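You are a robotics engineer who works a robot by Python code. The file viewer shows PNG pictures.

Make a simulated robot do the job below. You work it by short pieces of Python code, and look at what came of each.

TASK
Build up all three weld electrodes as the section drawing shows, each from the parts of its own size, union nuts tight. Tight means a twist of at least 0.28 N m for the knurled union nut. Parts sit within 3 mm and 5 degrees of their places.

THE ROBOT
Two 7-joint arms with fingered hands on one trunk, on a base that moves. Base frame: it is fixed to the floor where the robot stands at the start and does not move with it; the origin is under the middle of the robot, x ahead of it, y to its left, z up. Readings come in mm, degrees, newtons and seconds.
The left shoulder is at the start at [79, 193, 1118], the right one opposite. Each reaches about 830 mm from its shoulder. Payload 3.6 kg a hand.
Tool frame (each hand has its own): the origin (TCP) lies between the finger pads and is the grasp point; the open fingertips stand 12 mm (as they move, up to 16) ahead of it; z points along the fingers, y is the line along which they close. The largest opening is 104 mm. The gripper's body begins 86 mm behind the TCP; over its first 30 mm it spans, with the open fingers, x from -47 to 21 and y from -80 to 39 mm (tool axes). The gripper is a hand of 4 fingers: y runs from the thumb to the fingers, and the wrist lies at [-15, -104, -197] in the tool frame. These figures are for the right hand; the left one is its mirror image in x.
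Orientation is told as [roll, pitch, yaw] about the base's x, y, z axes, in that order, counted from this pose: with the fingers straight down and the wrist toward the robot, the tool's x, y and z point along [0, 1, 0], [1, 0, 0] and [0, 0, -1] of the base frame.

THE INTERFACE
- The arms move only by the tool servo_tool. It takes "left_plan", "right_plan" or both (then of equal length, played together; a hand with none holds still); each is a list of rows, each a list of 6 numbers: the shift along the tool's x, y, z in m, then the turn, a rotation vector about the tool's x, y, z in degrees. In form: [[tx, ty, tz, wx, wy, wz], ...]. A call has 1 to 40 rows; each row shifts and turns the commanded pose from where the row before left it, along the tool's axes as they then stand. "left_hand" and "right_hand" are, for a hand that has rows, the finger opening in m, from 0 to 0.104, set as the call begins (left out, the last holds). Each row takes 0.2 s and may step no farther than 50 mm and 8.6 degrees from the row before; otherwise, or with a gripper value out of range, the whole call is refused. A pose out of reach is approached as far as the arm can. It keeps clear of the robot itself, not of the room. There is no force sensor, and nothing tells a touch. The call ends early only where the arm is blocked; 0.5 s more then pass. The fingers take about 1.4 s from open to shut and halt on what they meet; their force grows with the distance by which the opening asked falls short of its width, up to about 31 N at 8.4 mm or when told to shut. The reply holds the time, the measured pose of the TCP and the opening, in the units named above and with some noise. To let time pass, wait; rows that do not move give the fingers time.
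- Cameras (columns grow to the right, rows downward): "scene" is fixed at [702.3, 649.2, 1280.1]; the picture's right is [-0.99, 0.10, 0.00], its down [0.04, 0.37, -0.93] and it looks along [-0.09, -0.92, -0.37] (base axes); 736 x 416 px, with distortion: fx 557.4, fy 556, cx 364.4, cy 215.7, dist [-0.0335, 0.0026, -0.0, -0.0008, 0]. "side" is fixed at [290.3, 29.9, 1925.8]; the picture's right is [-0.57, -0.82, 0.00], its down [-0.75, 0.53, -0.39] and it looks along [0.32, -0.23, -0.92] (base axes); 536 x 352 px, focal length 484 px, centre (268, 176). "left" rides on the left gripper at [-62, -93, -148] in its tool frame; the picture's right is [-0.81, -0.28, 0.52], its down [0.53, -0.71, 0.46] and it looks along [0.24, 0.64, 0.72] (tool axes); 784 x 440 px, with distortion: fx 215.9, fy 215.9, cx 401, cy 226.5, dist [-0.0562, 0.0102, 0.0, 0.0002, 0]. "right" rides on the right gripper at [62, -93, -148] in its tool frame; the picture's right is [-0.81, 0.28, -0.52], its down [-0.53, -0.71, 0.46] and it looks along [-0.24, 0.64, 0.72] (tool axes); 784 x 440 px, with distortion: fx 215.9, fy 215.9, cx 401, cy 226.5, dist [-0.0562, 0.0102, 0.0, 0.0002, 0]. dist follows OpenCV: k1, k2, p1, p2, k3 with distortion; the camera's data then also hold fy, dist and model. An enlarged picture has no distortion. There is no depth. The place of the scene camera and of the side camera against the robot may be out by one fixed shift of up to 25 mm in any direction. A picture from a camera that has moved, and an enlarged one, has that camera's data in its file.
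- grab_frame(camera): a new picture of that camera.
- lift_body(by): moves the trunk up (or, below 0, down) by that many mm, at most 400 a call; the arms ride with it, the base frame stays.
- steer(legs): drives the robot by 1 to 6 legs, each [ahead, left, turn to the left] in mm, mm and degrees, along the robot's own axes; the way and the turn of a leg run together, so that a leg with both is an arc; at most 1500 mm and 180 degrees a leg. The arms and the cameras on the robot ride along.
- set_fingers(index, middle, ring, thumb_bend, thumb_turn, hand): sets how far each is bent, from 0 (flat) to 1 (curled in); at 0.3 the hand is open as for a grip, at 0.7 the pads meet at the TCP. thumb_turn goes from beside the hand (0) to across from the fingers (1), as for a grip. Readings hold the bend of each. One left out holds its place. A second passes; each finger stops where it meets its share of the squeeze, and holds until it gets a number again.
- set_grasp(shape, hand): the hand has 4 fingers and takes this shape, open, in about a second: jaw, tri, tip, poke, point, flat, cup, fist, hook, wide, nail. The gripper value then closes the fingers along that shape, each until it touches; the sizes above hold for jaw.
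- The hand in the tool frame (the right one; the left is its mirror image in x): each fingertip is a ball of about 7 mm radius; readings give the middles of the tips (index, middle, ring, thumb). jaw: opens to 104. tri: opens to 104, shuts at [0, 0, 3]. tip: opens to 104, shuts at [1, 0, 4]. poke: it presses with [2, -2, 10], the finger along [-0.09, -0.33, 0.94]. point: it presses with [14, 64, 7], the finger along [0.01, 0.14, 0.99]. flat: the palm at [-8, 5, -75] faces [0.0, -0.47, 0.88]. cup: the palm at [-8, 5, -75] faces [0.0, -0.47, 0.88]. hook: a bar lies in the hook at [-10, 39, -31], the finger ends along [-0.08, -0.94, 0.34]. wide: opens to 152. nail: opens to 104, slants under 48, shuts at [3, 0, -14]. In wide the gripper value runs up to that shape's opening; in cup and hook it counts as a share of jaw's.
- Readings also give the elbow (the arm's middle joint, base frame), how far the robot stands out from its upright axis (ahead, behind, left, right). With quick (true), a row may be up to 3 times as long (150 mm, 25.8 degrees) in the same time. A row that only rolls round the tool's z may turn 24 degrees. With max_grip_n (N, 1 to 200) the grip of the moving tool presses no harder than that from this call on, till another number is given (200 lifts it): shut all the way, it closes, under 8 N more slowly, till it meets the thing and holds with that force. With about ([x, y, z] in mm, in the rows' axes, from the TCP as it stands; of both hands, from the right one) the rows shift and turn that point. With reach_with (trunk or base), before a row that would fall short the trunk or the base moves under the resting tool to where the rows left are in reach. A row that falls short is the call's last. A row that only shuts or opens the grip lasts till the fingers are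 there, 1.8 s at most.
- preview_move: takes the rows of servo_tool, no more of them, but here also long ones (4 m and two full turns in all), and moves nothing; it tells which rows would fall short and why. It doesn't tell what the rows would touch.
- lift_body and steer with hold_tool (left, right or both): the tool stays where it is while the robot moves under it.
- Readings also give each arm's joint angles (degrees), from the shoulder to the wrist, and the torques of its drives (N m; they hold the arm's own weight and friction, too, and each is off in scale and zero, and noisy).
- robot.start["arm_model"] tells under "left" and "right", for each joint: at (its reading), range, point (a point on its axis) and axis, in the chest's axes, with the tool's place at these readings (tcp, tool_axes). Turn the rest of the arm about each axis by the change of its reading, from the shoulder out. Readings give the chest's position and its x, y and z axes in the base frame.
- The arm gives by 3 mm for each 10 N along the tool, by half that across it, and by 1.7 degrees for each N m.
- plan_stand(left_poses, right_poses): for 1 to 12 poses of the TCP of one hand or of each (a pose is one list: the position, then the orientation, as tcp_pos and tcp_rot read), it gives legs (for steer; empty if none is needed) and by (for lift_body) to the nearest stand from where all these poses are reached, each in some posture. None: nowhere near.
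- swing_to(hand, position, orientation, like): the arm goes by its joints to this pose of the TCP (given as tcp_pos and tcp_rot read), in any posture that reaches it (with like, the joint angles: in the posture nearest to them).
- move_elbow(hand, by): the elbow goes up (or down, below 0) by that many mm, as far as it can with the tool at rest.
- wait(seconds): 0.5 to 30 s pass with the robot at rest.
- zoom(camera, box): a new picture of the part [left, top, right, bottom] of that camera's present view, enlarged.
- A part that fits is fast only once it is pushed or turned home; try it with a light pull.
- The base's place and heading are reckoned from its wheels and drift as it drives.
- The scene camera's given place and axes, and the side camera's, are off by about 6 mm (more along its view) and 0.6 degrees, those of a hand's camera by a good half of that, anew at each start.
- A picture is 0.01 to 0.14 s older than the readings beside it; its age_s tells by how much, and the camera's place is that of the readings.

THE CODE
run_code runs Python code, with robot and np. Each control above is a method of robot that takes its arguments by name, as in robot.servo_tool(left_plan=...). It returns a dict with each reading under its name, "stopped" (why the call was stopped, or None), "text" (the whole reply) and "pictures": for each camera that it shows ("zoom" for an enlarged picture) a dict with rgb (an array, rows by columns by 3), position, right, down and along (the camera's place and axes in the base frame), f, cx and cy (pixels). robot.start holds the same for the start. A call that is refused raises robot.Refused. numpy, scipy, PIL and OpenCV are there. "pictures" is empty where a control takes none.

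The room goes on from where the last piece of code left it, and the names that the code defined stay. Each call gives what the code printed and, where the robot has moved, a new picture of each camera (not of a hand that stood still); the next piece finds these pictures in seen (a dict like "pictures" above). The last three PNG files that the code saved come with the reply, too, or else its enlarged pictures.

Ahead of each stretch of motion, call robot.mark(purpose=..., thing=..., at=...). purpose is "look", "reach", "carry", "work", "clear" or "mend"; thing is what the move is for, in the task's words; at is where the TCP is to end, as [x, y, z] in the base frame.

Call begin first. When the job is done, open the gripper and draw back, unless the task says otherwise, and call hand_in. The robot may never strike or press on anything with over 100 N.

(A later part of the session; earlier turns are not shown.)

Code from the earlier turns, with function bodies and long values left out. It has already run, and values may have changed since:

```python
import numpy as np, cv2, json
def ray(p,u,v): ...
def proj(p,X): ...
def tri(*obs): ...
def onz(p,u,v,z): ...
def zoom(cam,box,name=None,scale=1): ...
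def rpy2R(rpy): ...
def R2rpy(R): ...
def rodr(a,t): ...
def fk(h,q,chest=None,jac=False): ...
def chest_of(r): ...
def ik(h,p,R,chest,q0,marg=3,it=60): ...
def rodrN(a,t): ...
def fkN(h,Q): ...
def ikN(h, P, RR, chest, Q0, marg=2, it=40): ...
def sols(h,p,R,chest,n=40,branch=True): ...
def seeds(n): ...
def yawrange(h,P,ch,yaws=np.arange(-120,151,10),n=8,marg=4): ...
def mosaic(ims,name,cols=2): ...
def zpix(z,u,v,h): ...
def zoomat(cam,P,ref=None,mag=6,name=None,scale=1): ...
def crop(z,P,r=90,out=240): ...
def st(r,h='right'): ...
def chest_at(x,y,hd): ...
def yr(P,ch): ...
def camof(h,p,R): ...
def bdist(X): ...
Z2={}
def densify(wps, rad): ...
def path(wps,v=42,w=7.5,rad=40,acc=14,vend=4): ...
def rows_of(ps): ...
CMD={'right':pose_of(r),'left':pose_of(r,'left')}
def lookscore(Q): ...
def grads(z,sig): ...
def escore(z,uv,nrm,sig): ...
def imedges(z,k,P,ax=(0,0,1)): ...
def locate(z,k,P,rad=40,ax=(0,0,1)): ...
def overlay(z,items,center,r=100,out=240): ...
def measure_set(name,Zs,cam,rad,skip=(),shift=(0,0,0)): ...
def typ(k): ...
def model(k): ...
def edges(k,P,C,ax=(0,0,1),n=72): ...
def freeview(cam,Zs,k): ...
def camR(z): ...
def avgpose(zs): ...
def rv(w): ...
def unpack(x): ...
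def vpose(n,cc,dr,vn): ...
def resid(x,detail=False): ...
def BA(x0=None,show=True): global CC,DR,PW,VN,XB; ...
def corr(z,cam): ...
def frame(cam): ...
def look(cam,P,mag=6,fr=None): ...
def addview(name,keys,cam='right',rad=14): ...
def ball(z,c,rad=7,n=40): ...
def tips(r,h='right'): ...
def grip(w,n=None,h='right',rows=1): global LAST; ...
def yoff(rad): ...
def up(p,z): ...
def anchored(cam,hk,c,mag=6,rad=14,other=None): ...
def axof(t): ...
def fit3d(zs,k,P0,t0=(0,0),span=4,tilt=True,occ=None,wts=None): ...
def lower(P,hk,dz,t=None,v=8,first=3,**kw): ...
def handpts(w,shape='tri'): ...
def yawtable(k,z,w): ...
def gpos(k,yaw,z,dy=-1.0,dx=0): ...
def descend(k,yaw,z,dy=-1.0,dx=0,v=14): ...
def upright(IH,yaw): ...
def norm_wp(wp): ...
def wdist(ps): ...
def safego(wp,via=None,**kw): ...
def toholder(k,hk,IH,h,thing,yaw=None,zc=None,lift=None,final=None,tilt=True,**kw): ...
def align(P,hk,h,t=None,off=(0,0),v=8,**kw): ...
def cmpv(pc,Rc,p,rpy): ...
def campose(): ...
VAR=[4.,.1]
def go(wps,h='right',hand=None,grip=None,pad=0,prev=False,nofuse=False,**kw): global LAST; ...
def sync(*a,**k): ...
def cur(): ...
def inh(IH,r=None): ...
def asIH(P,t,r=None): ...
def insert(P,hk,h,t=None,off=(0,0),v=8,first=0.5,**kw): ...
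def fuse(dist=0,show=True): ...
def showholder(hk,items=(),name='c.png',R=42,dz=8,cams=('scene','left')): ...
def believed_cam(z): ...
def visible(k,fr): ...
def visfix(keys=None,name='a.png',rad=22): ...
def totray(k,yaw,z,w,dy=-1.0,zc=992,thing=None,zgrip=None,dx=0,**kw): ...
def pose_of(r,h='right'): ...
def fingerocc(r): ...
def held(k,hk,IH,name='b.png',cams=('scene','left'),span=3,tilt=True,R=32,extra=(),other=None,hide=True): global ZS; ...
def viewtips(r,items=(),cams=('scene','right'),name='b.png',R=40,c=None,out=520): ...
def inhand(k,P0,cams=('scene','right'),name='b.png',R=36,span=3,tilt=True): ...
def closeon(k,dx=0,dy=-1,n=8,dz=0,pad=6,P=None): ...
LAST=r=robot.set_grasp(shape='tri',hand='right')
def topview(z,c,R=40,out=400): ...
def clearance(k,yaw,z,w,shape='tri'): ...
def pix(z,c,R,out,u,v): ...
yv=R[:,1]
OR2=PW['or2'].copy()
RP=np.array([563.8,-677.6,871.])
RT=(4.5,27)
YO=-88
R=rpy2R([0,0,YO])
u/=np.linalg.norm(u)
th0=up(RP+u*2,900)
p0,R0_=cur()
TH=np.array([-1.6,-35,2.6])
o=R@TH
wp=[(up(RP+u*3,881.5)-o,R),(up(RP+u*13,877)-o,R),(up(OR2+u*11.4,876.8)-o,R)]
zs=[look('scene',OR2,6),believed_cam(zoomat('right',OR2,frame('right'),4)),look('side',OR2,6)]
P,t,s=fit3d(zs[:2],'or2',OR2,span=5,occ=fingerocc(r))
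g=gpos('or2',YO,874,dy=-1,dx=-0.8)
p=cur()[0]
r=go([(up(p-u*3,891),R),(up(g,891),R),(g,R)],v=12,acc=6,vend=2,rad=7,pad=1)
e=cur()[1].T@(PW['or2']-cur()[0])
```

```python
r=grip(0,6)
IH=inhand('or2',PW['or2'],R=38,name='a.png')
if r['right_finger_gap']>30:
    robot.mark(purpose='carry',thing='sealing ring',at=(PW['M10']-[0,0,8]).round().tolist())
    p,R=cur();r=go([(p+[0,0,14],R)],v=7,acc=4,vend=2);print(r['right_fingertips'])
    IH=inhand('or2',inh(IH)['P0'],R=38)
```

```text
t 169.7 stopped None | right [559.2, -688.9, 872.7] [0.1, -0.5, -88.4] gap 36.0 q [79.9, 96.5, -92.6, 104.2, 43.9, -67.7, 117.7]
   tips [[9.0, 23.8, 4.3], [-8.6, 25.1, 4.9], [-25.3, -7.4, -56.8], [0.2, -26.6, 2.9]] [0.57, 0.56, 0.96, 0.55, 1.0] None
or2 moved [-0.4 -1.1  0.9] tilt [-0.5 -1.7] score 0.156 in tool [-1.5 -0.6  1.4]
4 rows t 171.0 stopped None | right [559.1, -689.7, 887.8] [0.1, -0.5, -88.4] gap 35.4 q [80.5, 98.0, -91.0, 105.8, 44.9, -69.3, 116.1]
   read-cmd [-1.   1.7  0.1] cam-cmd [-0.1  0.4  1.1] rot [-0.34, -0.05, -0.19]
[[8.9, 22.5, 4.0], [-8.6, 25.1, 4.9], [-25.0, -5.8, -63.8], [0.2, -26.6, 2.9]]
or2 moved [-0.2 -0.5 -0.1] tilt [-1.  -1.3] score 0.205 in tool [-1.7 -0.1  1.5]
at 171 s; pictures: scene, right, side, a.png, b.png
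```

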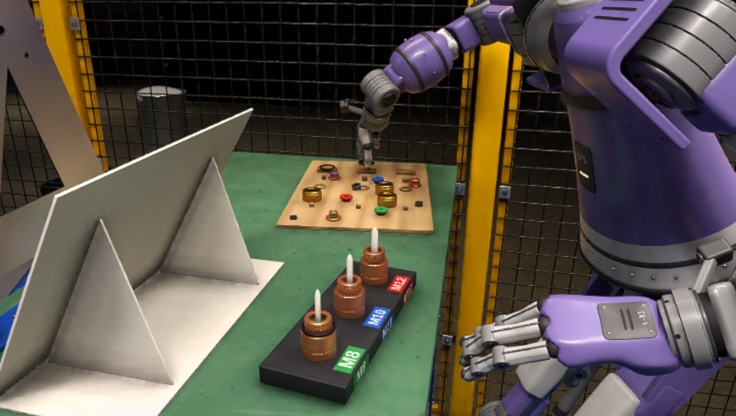

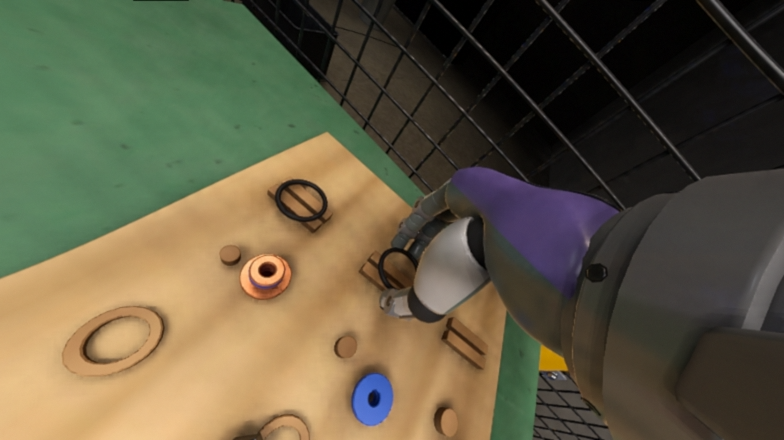

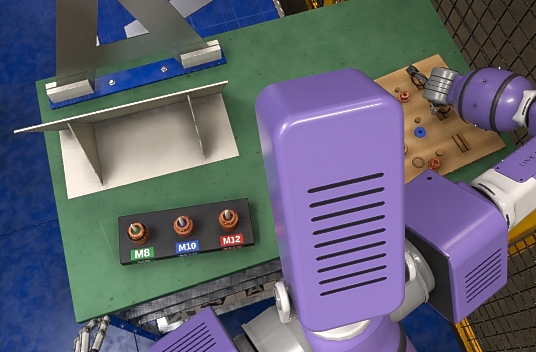

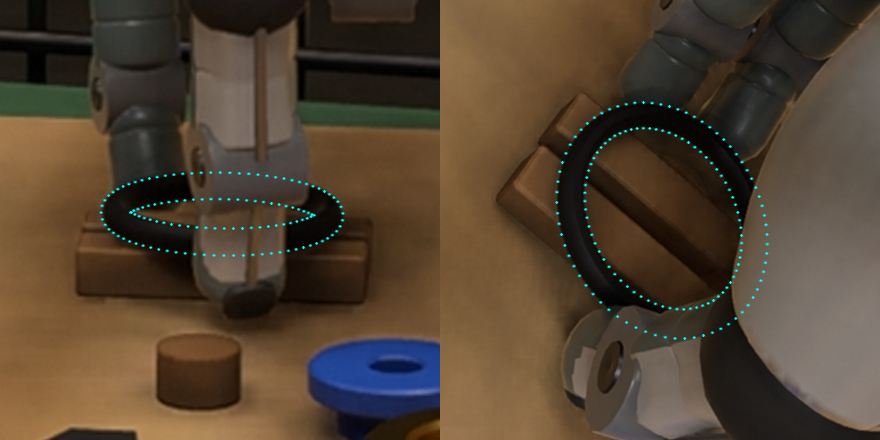

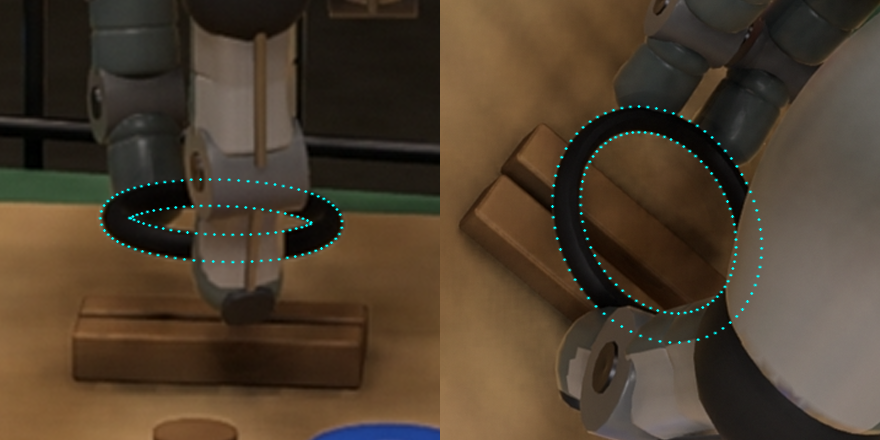

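```python
r=toholder('or2','M10',IH,50,'sealing ring',final=-10,zc=994,lift=925,tilt=False);print(r['right_fingertips'])
if r['right_finger_gap']>30:
    p,R=cur();g=PW['M10']+[0,0,6]-R@IH[0]
    r=go([(up(g,p[2]-8),R),(g,R)],v=16,acc=8,vend=2,rad=4)
    P,t=held('or2','M10',IH,R=38,span=4)
```

```text
22 rows t 175.8 stopped None | right [654.9, 7.1, 981.9] [0.5, 0.2, 9.7] gap 34.0 q [97.0, 10.4, -87.7, 118.0, 39.7, -98.9, 91.8]
   read-cmd [-0.2  0.   1.4] cam-cmd [-0.5 -0.5  1.7] rot [0.38, 0.19, -0.28]
[[8.9, 22.5, 4.0], [-9.8, 24.3, 4.1], [-24.7, -3.4, -65.4], [0.6, -26.6, 3.2]]
5 rows t 177.2 stopped None | right [655.8, 7.4, 938.2] [0.0, 0.2, 9.8] gap 34.0 q [93.8, 10.7, -92.8, 115.5, 34.5, -94.9, 92.8]
   read-cmd [0.6 0.3 1.7] cam-cmd [ 0.1 -1.8  0.8] rot [-0.41, 0.02, 0.02]
or2 rel holder [0.61, -0.18, 6.3] tilt [ 2.4 -0.9] score 0.173 in tool [-1.6  0.3  1.9] [([0.8, -0.0], 0.1), ([-2.5, -4.8], 0.12)]
at 177 s; pictures: scene, right, side, b.png
```

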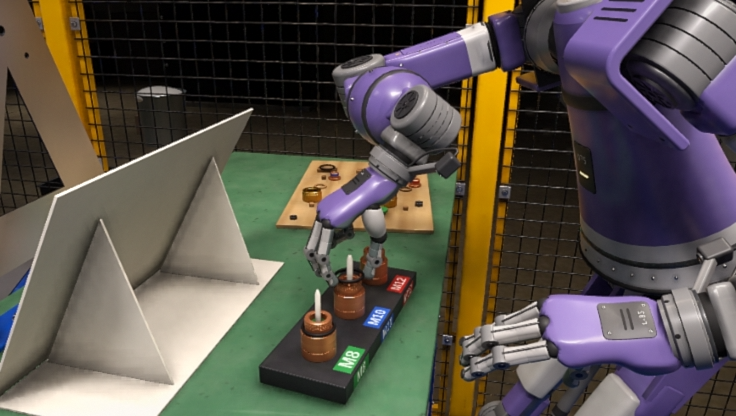

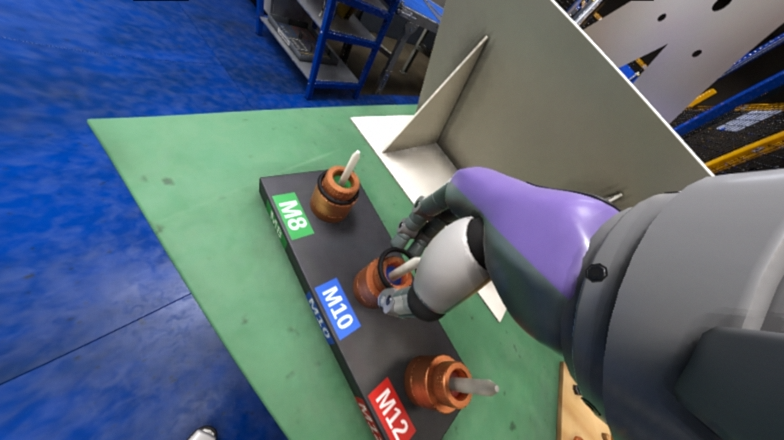

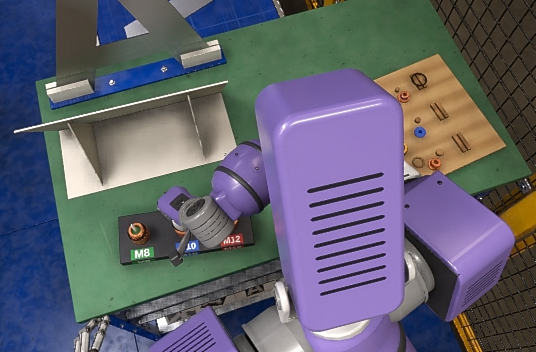

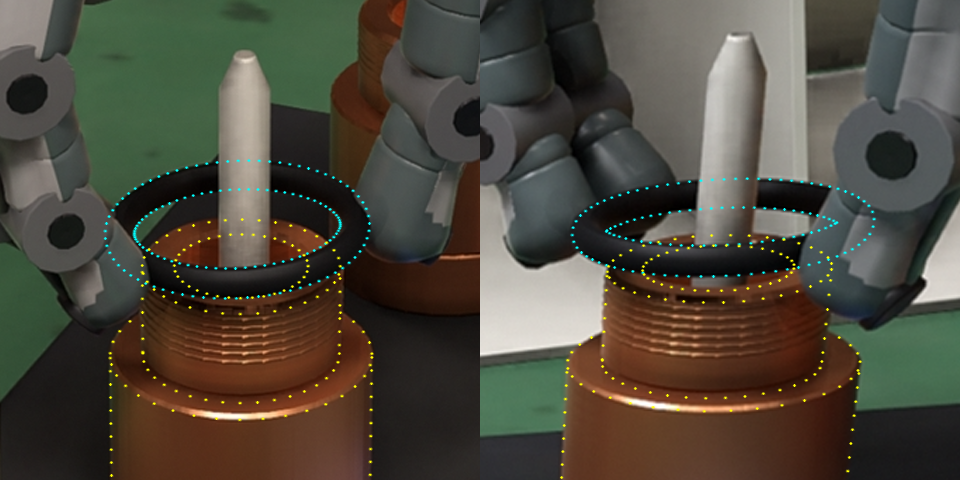

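```python
r=insert(P,'M10',-10,t*0.6,first=1.5,v=6)
z=ZS
showholder('M10',[('or2',-10)],dz=0,name='a.png')
robot.mark(purpose='clear',thing='sealing ring',at=up(cur()[0],995).round().tolist())
r=grip(52)
showholder('M10',[('or2',-13.8)],dz=0)
for k in ('bushB','bushG','bushR'): yawtable(k,873,42)
```

```text
4 rows t 178.3 stopped None | right [655.1, 9.8, 921.2] [-0.4, -1.3, 9.9] gap 30.8 q [92.3, 10.3, -95.0, 115.2, 30.5, -94.5, 93.9]
   read-cmd [0.4 2.9 0.4] cam-cmd [-0.4  1.2  2.2] rot [0.19, -0.19, 0.08]
t 179.7 stopped None | right [654.6, 8.6, 920.9] [-0.4, -1.2, 9.9] gap 52.4 q [92.2, 10.4, -95.1, 115.0, 30.6, -94.3, 93.8]
   tips [[8.3, 32.0, 4.4], [-9.3, 34.0, 4.3], [-25.2, -6.8, -55.9], [-0.2, -33.3, 3.1]] [0.51, 0.5, 0.96, 0.5, 1.0] None
bushB [(-70, -5, 'peg4', 334), (-50, -8, 'peg4', 336), (-30, -6, 'peg4', 352), (-10, -8, 'peg4', 379), (10, 0, 'peg4', 412), (30, 2, 'peg7', 445), (50, 3, 'peg7', 476), (70, 2, 'peg7', 501), (90, 6, 'nutC', 518)]
bushG [(-70, -2, 'nutB', 258), (-50, 9, 'peg1', 240), (-30, 9, 'peg1', 235), (-10, 12, 'peg1', 245), (10, 12, 'peg2', 267), (30, 4, 'nutB', 296), (50, -8, 'nutB', 327), (70, -9, 'nutB', 356), (90, -7, 'nutB', 382)]
bushR [(-70, 6, 'peg1', 330), (-50, 8, 'peg1', 316), (-30, 3, 'nutA', 317), (-10, 4, 'nutA', 332), (10, 3, 'nutA', 358), (30, 12, 'nutA', 390), (50, 20, 'nutA', 423), (70, 14, 'peg1', 454), (90, 6, 'peg1', 479)]
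at 180 s; pictures: scene, right, side, a.png, c.png
```

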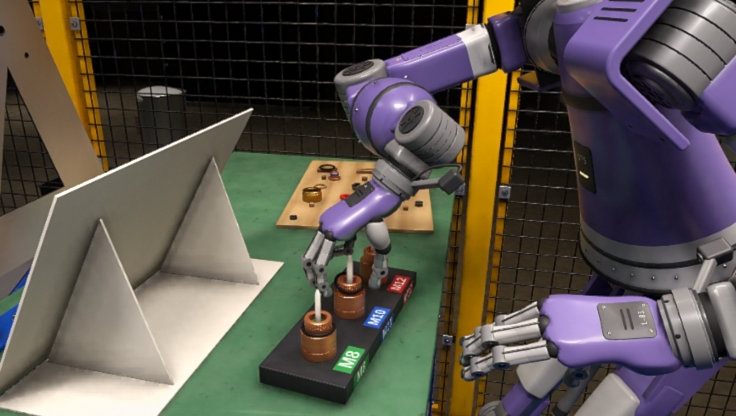

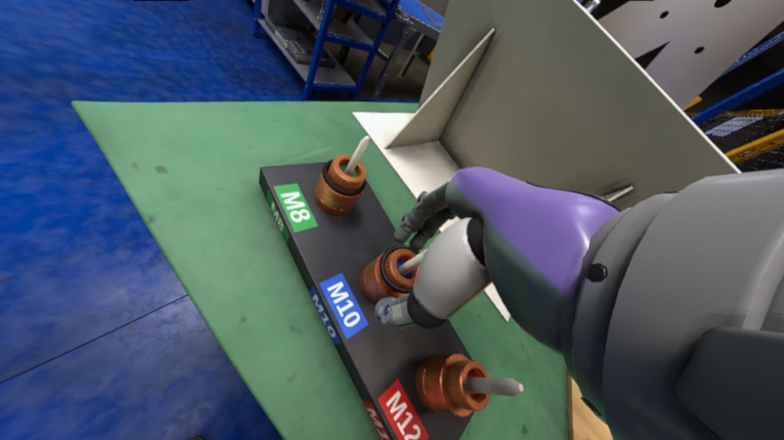

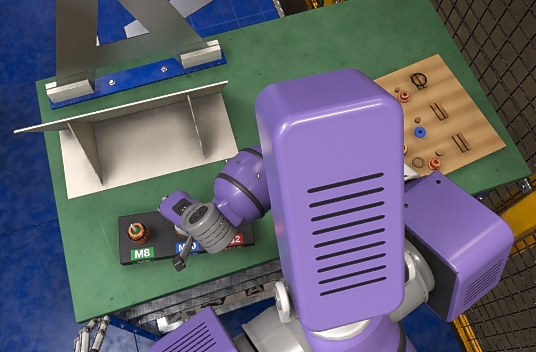

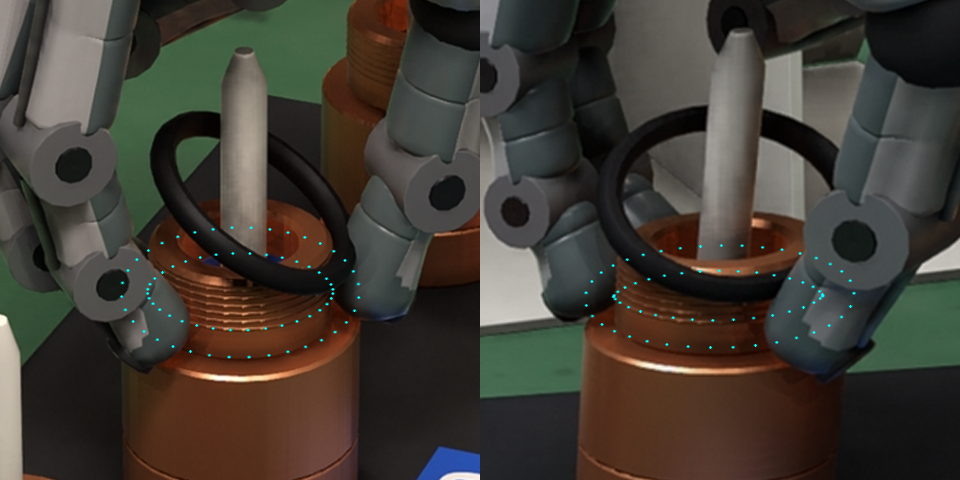

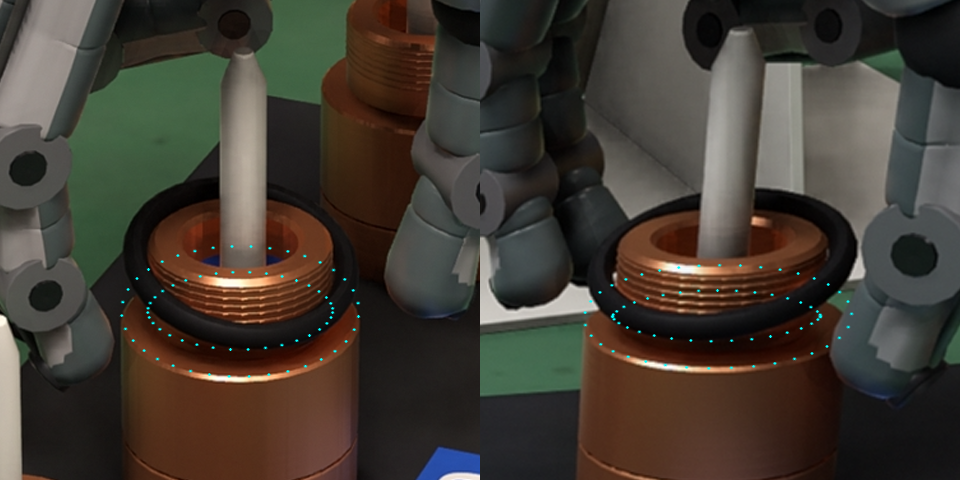

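```python
H=PW['M10'];c=H+[0,0,-3];zs=[anchored(cam,'M10',c,rad=8) for cam in('scene','left')]
occ=[(H+[0,0,z_],15.0) for z_ in(-16,)]
best=max([fit3d(zs,'or2',H+[0,0,-5],t0=t0,span=2) for t0 in((0,12),(3,18),(-4,14))],key=lambda a:a[2]);P,t,s=best;print(P-H,t,s)
mosaic([overlay(z,[(imedges(z,'or2',P,axof(t))[0],(0,255,255))],proj(z,c),32*z['f']/((c-z['position'])@z['along']),480) for z in zs],'a.png')
```

```text
[-0.   0.2 -4. ] [-7.3 14.8] 0.16498696681937208
at 180 s; pictures: a.png
```

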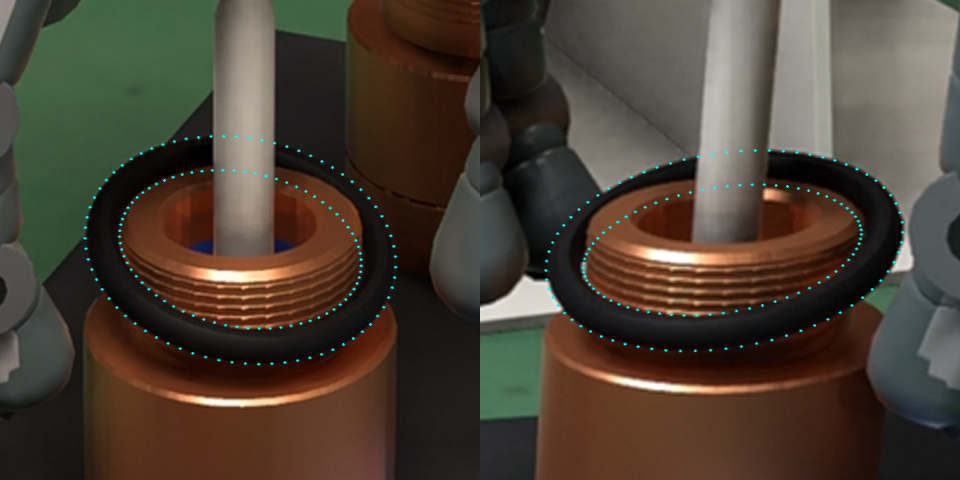

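```python
p0,R0_=cur();R=rpy2R([0,0,10]);IX=np.array([8.3,33.0,3.8]);o=R@IX;a=np.array([np.cos(np.radians(-64)),np.sin(np.radians(-64)),0])
def ix(rr,z): return (H+a*rr+[0,0,z]-o,R)
robot.mark(purpose='mend',thing='sealing ring',at=ix(23,-5)[0].round().tolist())
r=go([(up(p0,948),R),(H+[25,-11,17]-o,R),ix(18.7,13)],v=16,acc=8,vend=2,rad=10)
viewtips(r,[('or2',P,axof(t))],cams=('scene','left','right'),R=40,c=H+[4,-8,5])
```

```text
7 rows t 181.6 stopped None | right [632.9, -24.8, 943.8] [0.0, 0.0, 10.4] gap 51.9 q [93.8, 16.1, -93.0, 125.2, 34.0, -98.1, 94.8]
   read-cmd [ 0.5  0.6 -2. ] cam-cmd [-0.9 -0.4 -1.1] rot [-0.04, -0.04, 0.37]
at 182 s; pictures: scene, right, side, b.png
```

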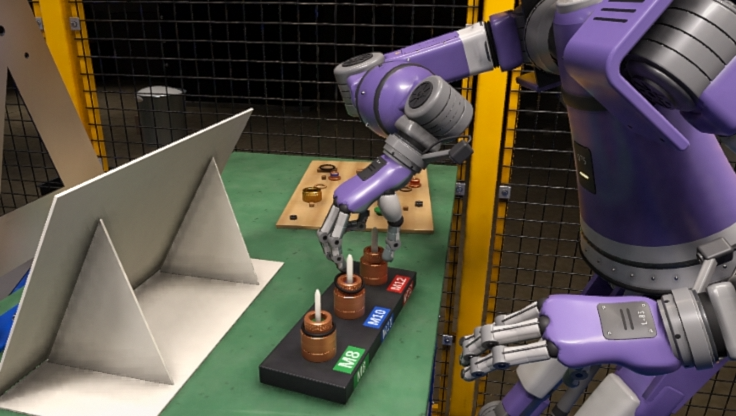

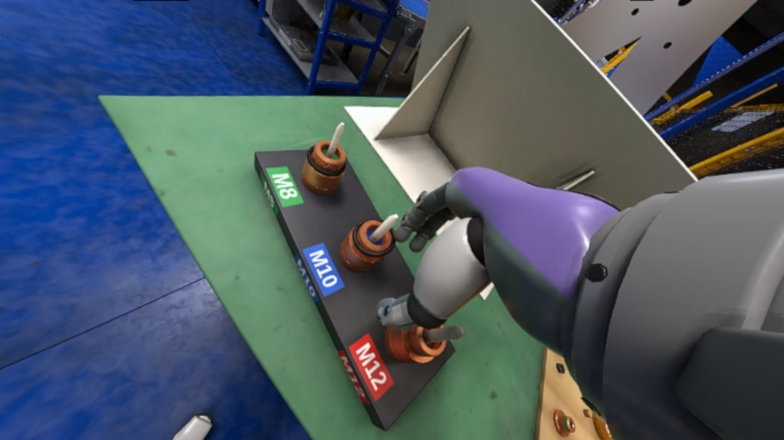

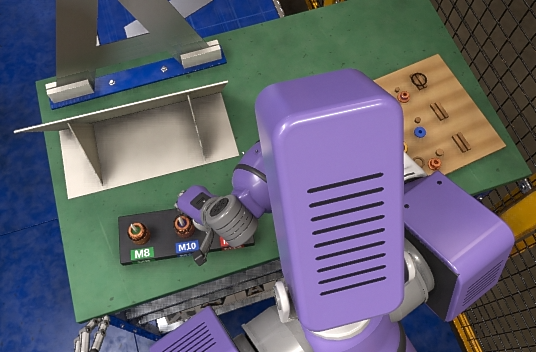

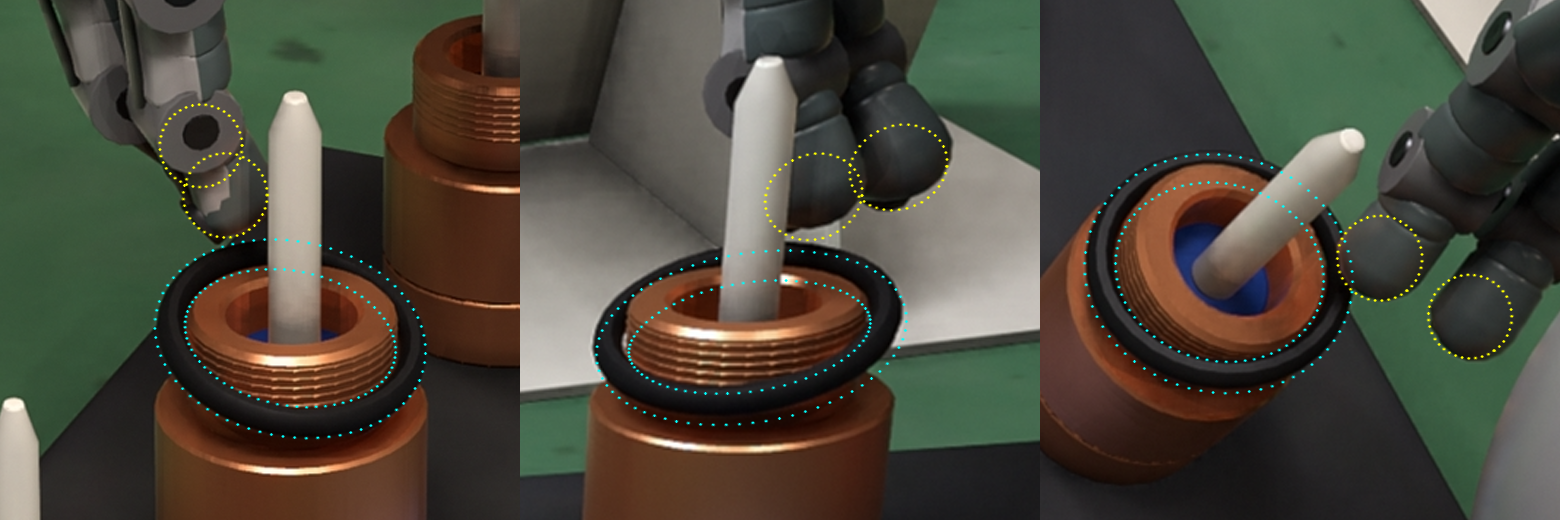

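```python
r=go([ix(19.5,6.5),ix(22.3,1.5),ix(22.8,-4)],v=3,acc=3,vend=1.5,rad=2)
showholder('M10',[('or2',-13.8)],dz=0,cams=('scene','left','right'))
```

```text
6 rows t 183.0 stopped None | right [634.9, -27.5, 927.5] [0.1, 0.0, 9.8] gap 51.9 q [92.9, 16.8, -95.3, 124.3, 32.0, -96.3, 95.7]
   read-cmd [ 0.7  1.6 -1.3] cam-cmd [-0.2  0.4  0.2] rot [0.03, -0.01, -0.24]
at 183 s; pictures: scene, right, side, c.png
```

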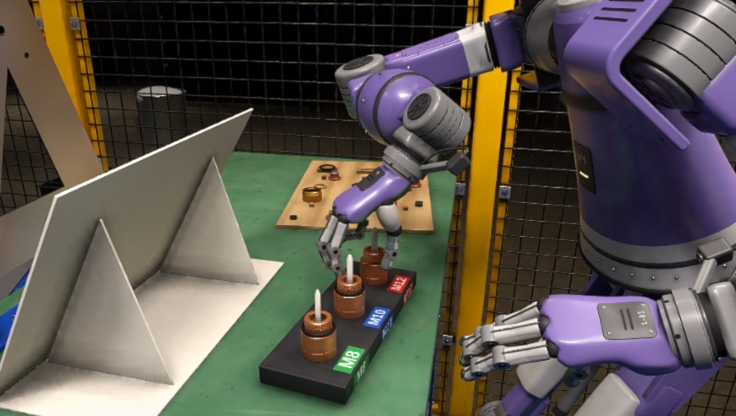

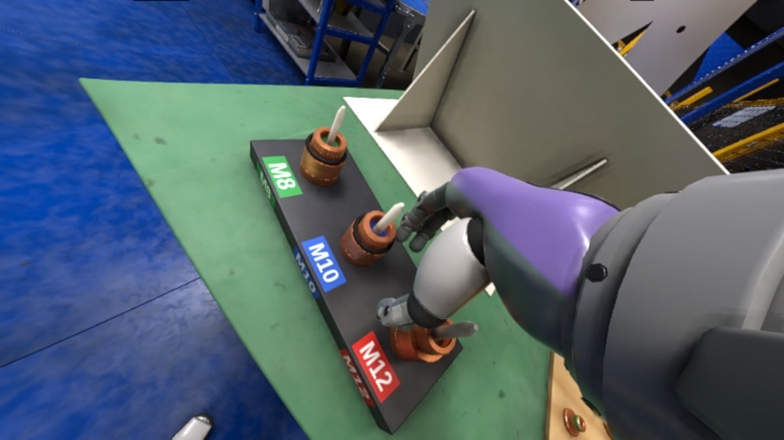

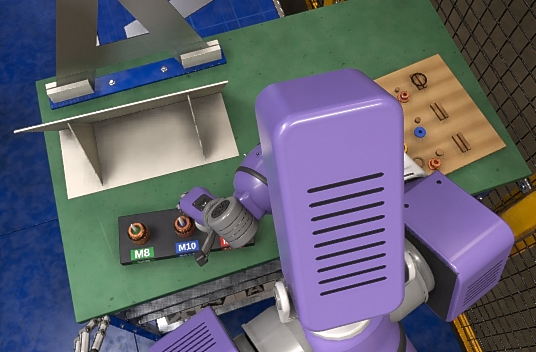

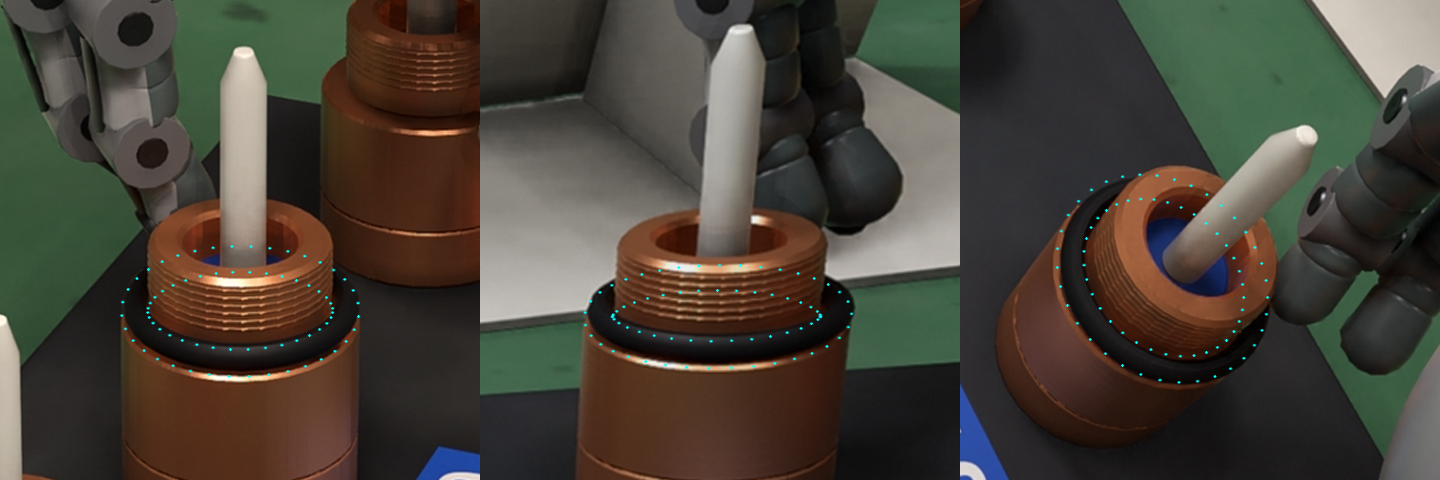

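```python
def anchored(cam,hk,c,mag=6,rad=14,other=None):
    z=look(cam,c,mag)
    if cam=='scene' and mag==6: z['cx']+=0.8;z['cy']-=0.4;z['anch']='fix';return z
    k=other or 'MB';uv,off,s=locate(z,k,PW[hk],rad);z['cx']+=off[0];z['cy']+=off[1];z['anch']=(off.round(1).tolist(),round(s,2));return z
_edges2=edges
def edges(k,P,C,ax=(0,0,1),n=72):
    X,T=_edges2(k,P,C,ax,n)
    if k=='MB':
        m=(X[:,2]<P[2]-16.1)&(((X-P)[:,:2]@(C-P)[:2]>0)|(X[:,2]<P[2]-17))&(np.linalg.norm((X-P)[:,:2],axis=1)>20);return X[m],T[m]
    return X,T
def ringfit(hk,name):
    H=PW[hk];c=H+[0,0,-18];zs=[anchored(cam,hk,c,rad=8) for cam in('scene','left')]
    occ=[(H+[0,0,z_],15.7) for z_ in(-14,-10,-6,-3)]
    P,t,s=fit3d(zs,'or2',H+[0,0,-13],span=1.5,occ=occ);print(hk,'ring',(P-H).round(1),t.round(1),round(s,2),[z['anch'] for z in zs])
    return [overlay(z,[(imedges(z,'or2',P,axof(t))[0],(0,255,255)),(imedges(z,'MB',H)[0],(255,255,0))],proj(z,c),32*z['f']/((c-z['position'])@z['along']),400) for z in zs]
mosaic(ringfit('M8','')+ringfit('M10',''),'a.png',4)
```

```text
M8 ring [ -0.1   0.1 -14.2] [-1.1 -0.5] 0.22 ['fix', ([-3.5, -8.6], 0.2)]
M10 ring [ -0.4  -0.4 -14. ] [-1.2  0.2] 0.2 ['fix', ([-1.7, -8.8], 0.2)]
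at 183 s; pictures: a.png
```

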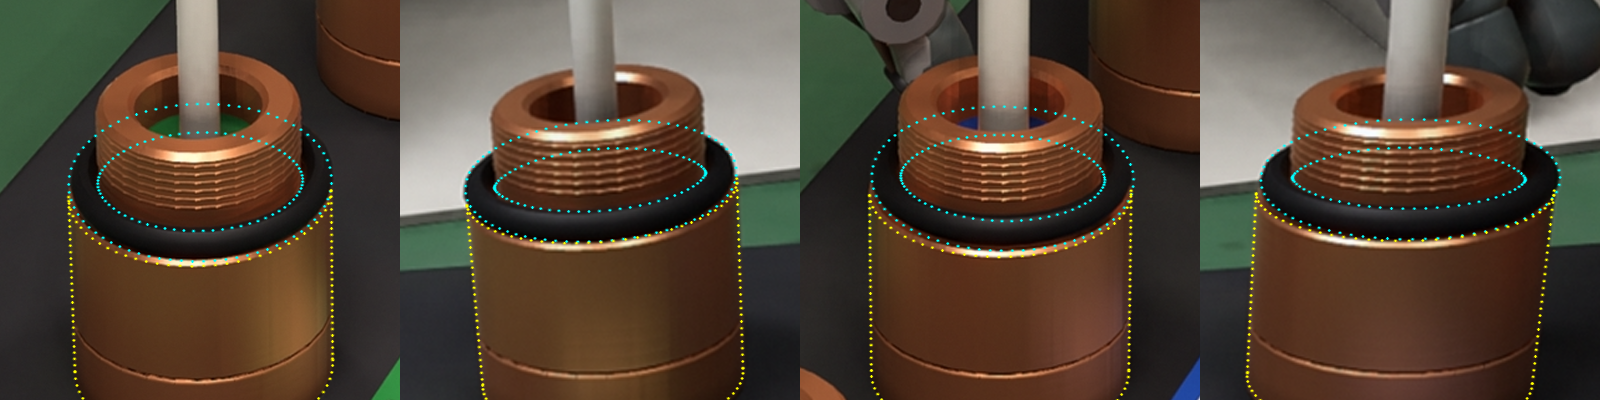

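```python
LPOSE=vpose('L2',CC,DR,VN)
def lfix(z):
    z=dict(z);p,R=LPOSE;z.update(position=p,right=R[:,0],down=R[:,1],along=R[:,2]);return z
LREF={}
for hk in ('M8','M10','M12'):
    z=lfix(Z2['left',hk]);uv,off,s=locate(z,hk,PW[hk],8);z['cx']+=off[0];z['cy']+=off[1];LREF[hk]=z;print(hk,off)
LFR=lfix(frame('left'))
def gm(z):
    gx,gy=grads(z,1.2);return np.sqrt(np.sqrt((gx**2+gy**2).sum(-1))+.002).astype(np.float32)
def anchored(cam,hk,c,mag=6,rad=14,other=None):
    if cam=='scene': z=look(cam,c,mag);z['cx']+=0.8*mag/6;z['cy']-=0.4*mag/6;z['anch']='';return z
    if cam=='right': z=believed_cam(zoomat('right',c,frame('right'),mag));z['anch']='';return z
    H=PW[hk];ref=LREF[hk];a=lfix(zoomat('left',H-[0,0,25],LFR,6));z=lfix(zoomat('left',c,LFR,mag))
    s=a['f']/ref['f'];M=np.array([[s,0,a['cx']-s*ref['cx']],[0,s,a['cy']-s*ref['cy']]]);G=cv2.warpAffine(gm(ref),M,a['rgb'].shape[1::-1])
    vr=np.cross(H-LPOSE[0],[0,0,1]);vr/=np.linalg.norm(vr);q=proj(a,np.array([H+vr*i+[0,0,j] for i in(-27,27) for j in(-30,-58)]))
    l,t=np.floor(q.min(0)).astype(int);rr,b=np.ceil(q.max(0)).astype(int);b=min(b,int(M[1,2]+s*440)-3,428);m=12
    C=cv2.matchTemplate(gm(a)[t-m:b+m,l-m:rr+m],G[t:b,l:rr],cv2.TM_CCOEFF_NORMED);j,i=np.unravel_index(C.argmax(),C.shape)
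    i=np.clip(i,1,2*m-1);j=np.clip(j,1,2*m-1);sub=lambda a_,b_,c_:(a_-c_)/(2*(a_-2*b_+c_))
    off=np.array([i-m+sub(*C[j,i-1:i+2]),j-m+sub(*C[j-1:j+2,i])]);k=z['f']/a['f'];z['cx']+=off[0]*k;z['cy']+=off[1]*k;z['anch']=(off.round(1).tolist(),round(float(C.max()),2));return z
mosaic(ringfit('M8','')+ringfit('M10',''),'a.png',4);print(anchored('left','M12',PW['M12'])['anch'])
print([(y,clearance('bushB',y,873.3,40)) for y in range(20,50,5)])
```

```text
M8 [-0.6 -0.3]
M10 [0.1 0.1]
M12 [0.5 0.3]
M8 ring [ -0.2   0.6 -13. ] [-0.3  0.8] 0.24 ['', ([-0.6, -0.0], 0.97)]
M10 ring [  0.   -0.3 -13. ] [-0.8  1.1] 0.22 ['', ([0.0, 0.1], 0.97)]
([0.4, 0.4], 0.92)
[(20, (3, 'peg7')), (25, (3, 'peg7')), (30, (3, 'peg7')), (35, (3, 'peg7')), (40, (4, 'peg7')), (45, (5, 'peg7'))]
at 183 s; pictures: a.png
```

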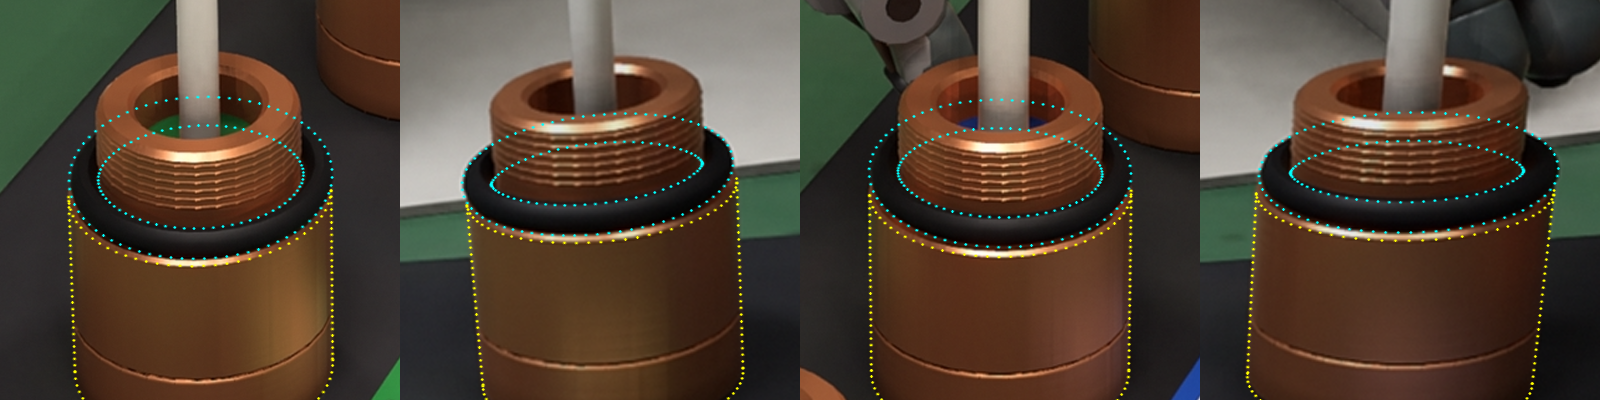

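```python
def pick(k,yaw,z,w,thing,dy=-1,dx=-0.6,n=8,zc=995,hover=24,tolz=1.1,keys=None,close=True):
    r=totray(k,yaw,z+hover,w,dy=dy,dx=dx,thing=thing,zgrip=z,zc=zc)
    visfix(keys,name=None)
    r=descend(k,yaw,z-0.4,dy=dy,dx=dx)
    visfix(keys,name=None);e=cur()[1].T@(PW[k]-cur()[0]);print('in tool',e.round(1),'dz',round(cur()[0][2]-z,1))
    if close and abs(e[0]-dx)<1.8 and abs(e[1]-dy)<2 and abs(cur()[0][2]-z)<tolz:
        r=grip(0,n);return inhand(k,PW[k],R=32)
    viewtips(r,[(k,PW[k])],R=36,c=PW[k]+[0,0,8]);print('NOT CLOSED')
IH=pick('bushB',45,873.0,40,'blue bush')
```

```text
20 rows t 187.4 stopped None | right [540.7, -603.3, 896.2] [-0.2, -0.1, 45.2] gap 40.0 q [103.2, 107.1, -110.2, 91.5, 135.5, -50.5, -87.0]
   read-cmd [ 1.4  0.2 -0.8] cam-cmd [1.9 0.2 0.6] rot [-0.05, -0.25, 0.16]
   visfix [-0.8 -0.7  0.2] [('nutC', 0.6), ('capR', 0.3), ('bushR', 0.2), ('nutB', 0.4), ('or3', 0.3)]
4 rows t 188.5 stopped None | right [538.5, -602.4, 872.9] [0.3, 0.3, 45.2] gap 40.0 q [103.3, 104.8, -115.0, 89.6, 138.6, -47.5, -90.6]
   read-cmd [-0.8  1.1  0.3] cam-cmd [-0.3  0.7  0.2] rot [-0.05, 0.34, 0.17]
   visfix [-0.6  1.1 -0. ] [('nutC', 0.1), ('capR', 0.3), ('bushR', 0.2), ('nutB', 0.3), ('bushG', 0.2)]
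in tool [-2.1 -1.4 12.5] dz -0.3
t 189.8 stopped None | right [538.6, -602.5, 873.0] [0.2, 0.3, 45.1] gap 22.4 q [103.3, 104.8, -114.9, 89.6, 138.5, -47.5, -90.6]
   tips [[9.5, 14.3, 4.4], [-10.0, 16.1, 4.3], [-25.0, -7.2, -56.9], [-0.4, -21.5, 2.0]] [0.65, 0.63, 0.96, 0.58, 1.0] None
bushB moved [-0.4 -2.1  0.8] tilt [-0.6  2.3] score 0.114 in tool [-3.3 -3.2 11.6]
at 190 s; pictures: scene, right, side, b.png
```

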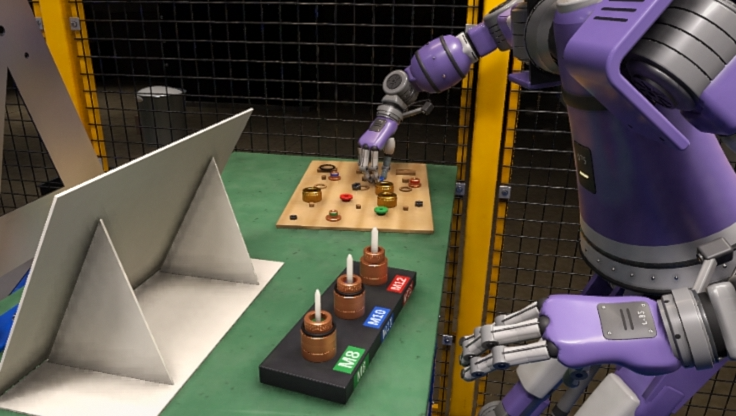

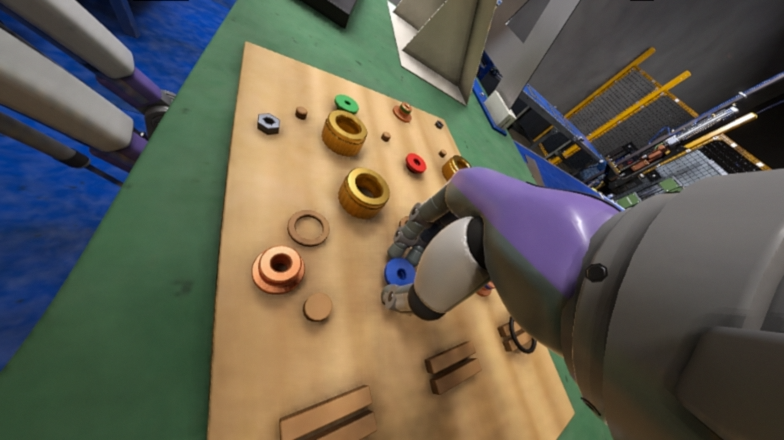

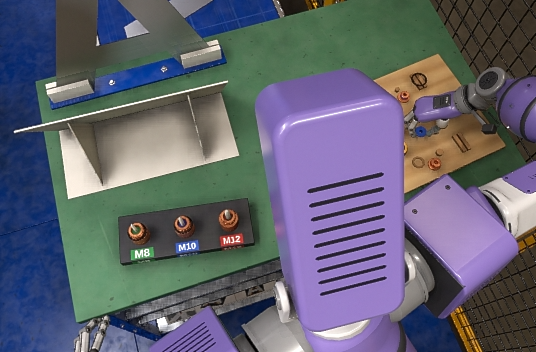

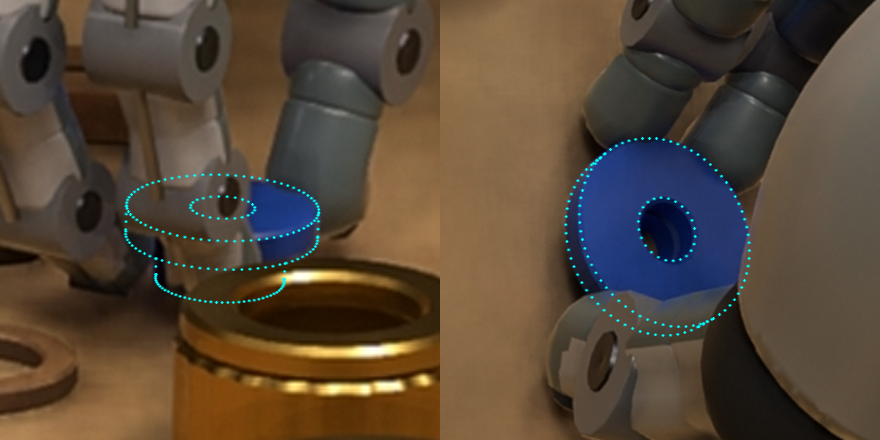

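```python
r=toholder('bushB','M10',IH,43,'blue bush',final=-5,zc=1000,lift=925,tilt=False);print(r['right_fingertips'])
P,t=held('bushB','M10',IH,R=40,span=4,extra=[('pinB',PW['M10']-[0,0,14])])
```

```text
20 rows t 194.3 stopped None | right [662.5, 7.8, 982.5] [0.0, -0.3, 9.9] gap 19.8 q [98.1, 10.5, -88.2, 117.2, 39.9, -98.1, 91.4]
   read-cmd [ 4.7 -1.4 -1.2] cam-cmd [ 4.  -2.2 -0.2] rot [0.0, -0.37, -0.21]
[[8.7, 12.8, 3.7], [-10.0, 16.1, 4.3], [-25.1, -4.1, -66.2], [-0.5, -21.0, 3.2]]
bushB rel holder [4.75, -2.98, 41.58] tilt [-0.2  2.4] score 0.203 in tool [-4.8 -2.7 12.4] ['', ([-0.4, 0.1], 0.96)]
at 194 s; pictures: scene, right, side, b.png
```

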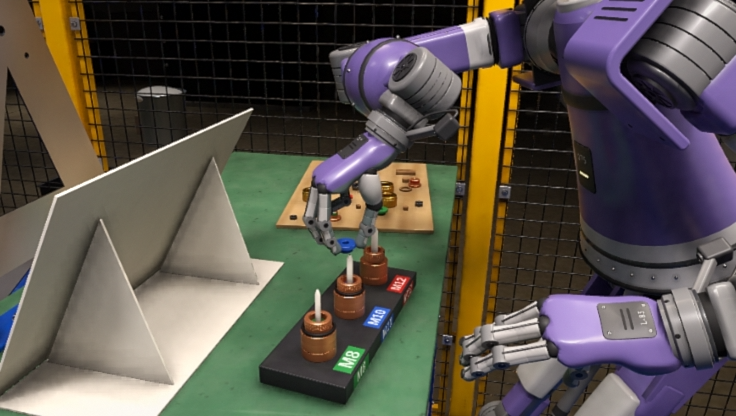

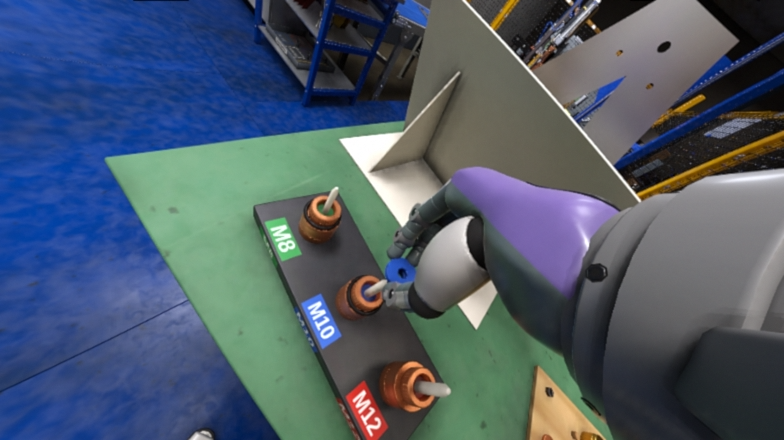

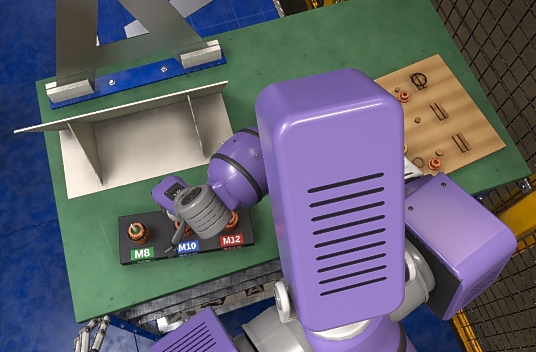

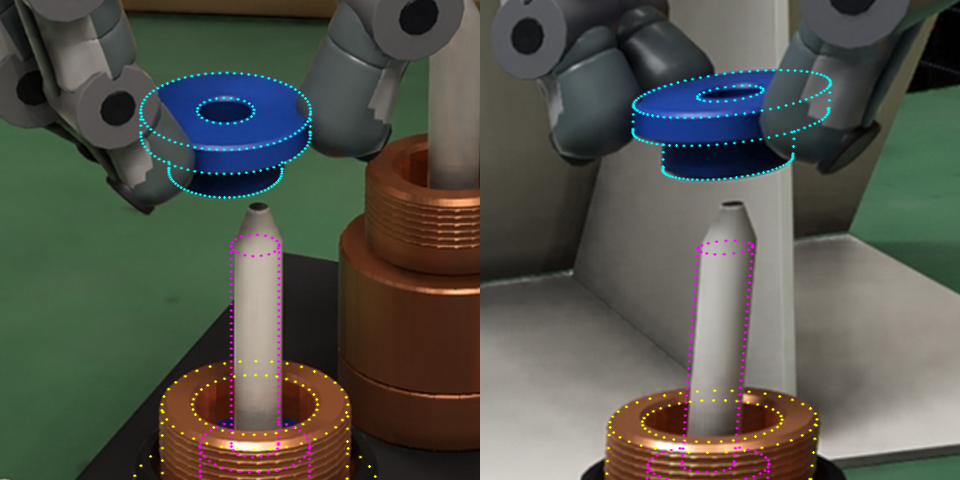

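```python
IH=asIH(P,t)
def thread(P,hk,h,t=None,off=(0,0),v=9,first=1.0):
    p,R=CMD['right'];d=PW[hk]+[off[0],off[1],h]-P
    if t is not None:
        Q=rv([t[1],-t[0],0]);p=P+Q@(p-P);R=Q@R
    p1=p+[d[0],d[1],-first]
    ps=path([cur(),(p1,R)],v=6,w=2,acc=6,vend=2)+path([(p1,R),(p+d,R)],v=v,acc=3,vend=1.5)[1:]
    return play(ps)
def play(ps,hand=None,grip=None,pad=0,dofuse=True):
    global LAST
    a={'right_plan':rows_of(ps)+[[0]*6]*pad}
    if hand is not None:a['right_hand']=hand/1000
    if grip is not None:a['max_grip_n']=grip
    LAST=r=robot.servo_tool(**a);CMD['right']=ps[-1];print(len(a['right_plan']),'rows',end=' ');st(r)
    if r['stopped'] or np.linalg.norm(pose_of(r)[0]-ps[-1][0])>6: print('!!',r['text'].splitlines()[-1])
    if 'commanded pose is now the measured' in r['text']: CMD['right']=pose_of(r);VAR[:]=[4,.1]
    if dofuse: fuse(sum(np.linalg.norm(a[0]-b[0]) for a,b in zip(ps[:-1],ps[1:])))
    return r
r=thread(P,'M10',3,t,off=(-0.3,0))
P,t=held('bushB','M10',IH,R=32,span=2)
```

```text
9 rows t 196.6 stopped None | right [655.3, 10.2, 945.4] [2.2, -0.5, 9.8] gap 21.4 q [94.2, 11.7, -92.3, 117.2, 34.2, -93.9, 94.3]
   read-cmd [-1.5  0.2  0.7] cam-cmd [-1.5 -0.5 -0. ] rot [-0.16, -0.02, -0.03]
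bushB rel holder [-1.85, -0.49, 3.46] tilt [0.8 0.5] score 0.137 in tool [-5.1 -3.5 12.2] ['', ([-0.0, 0.1], 0.96)]
at 197 s; pictures: scene, right, side, b.png
```

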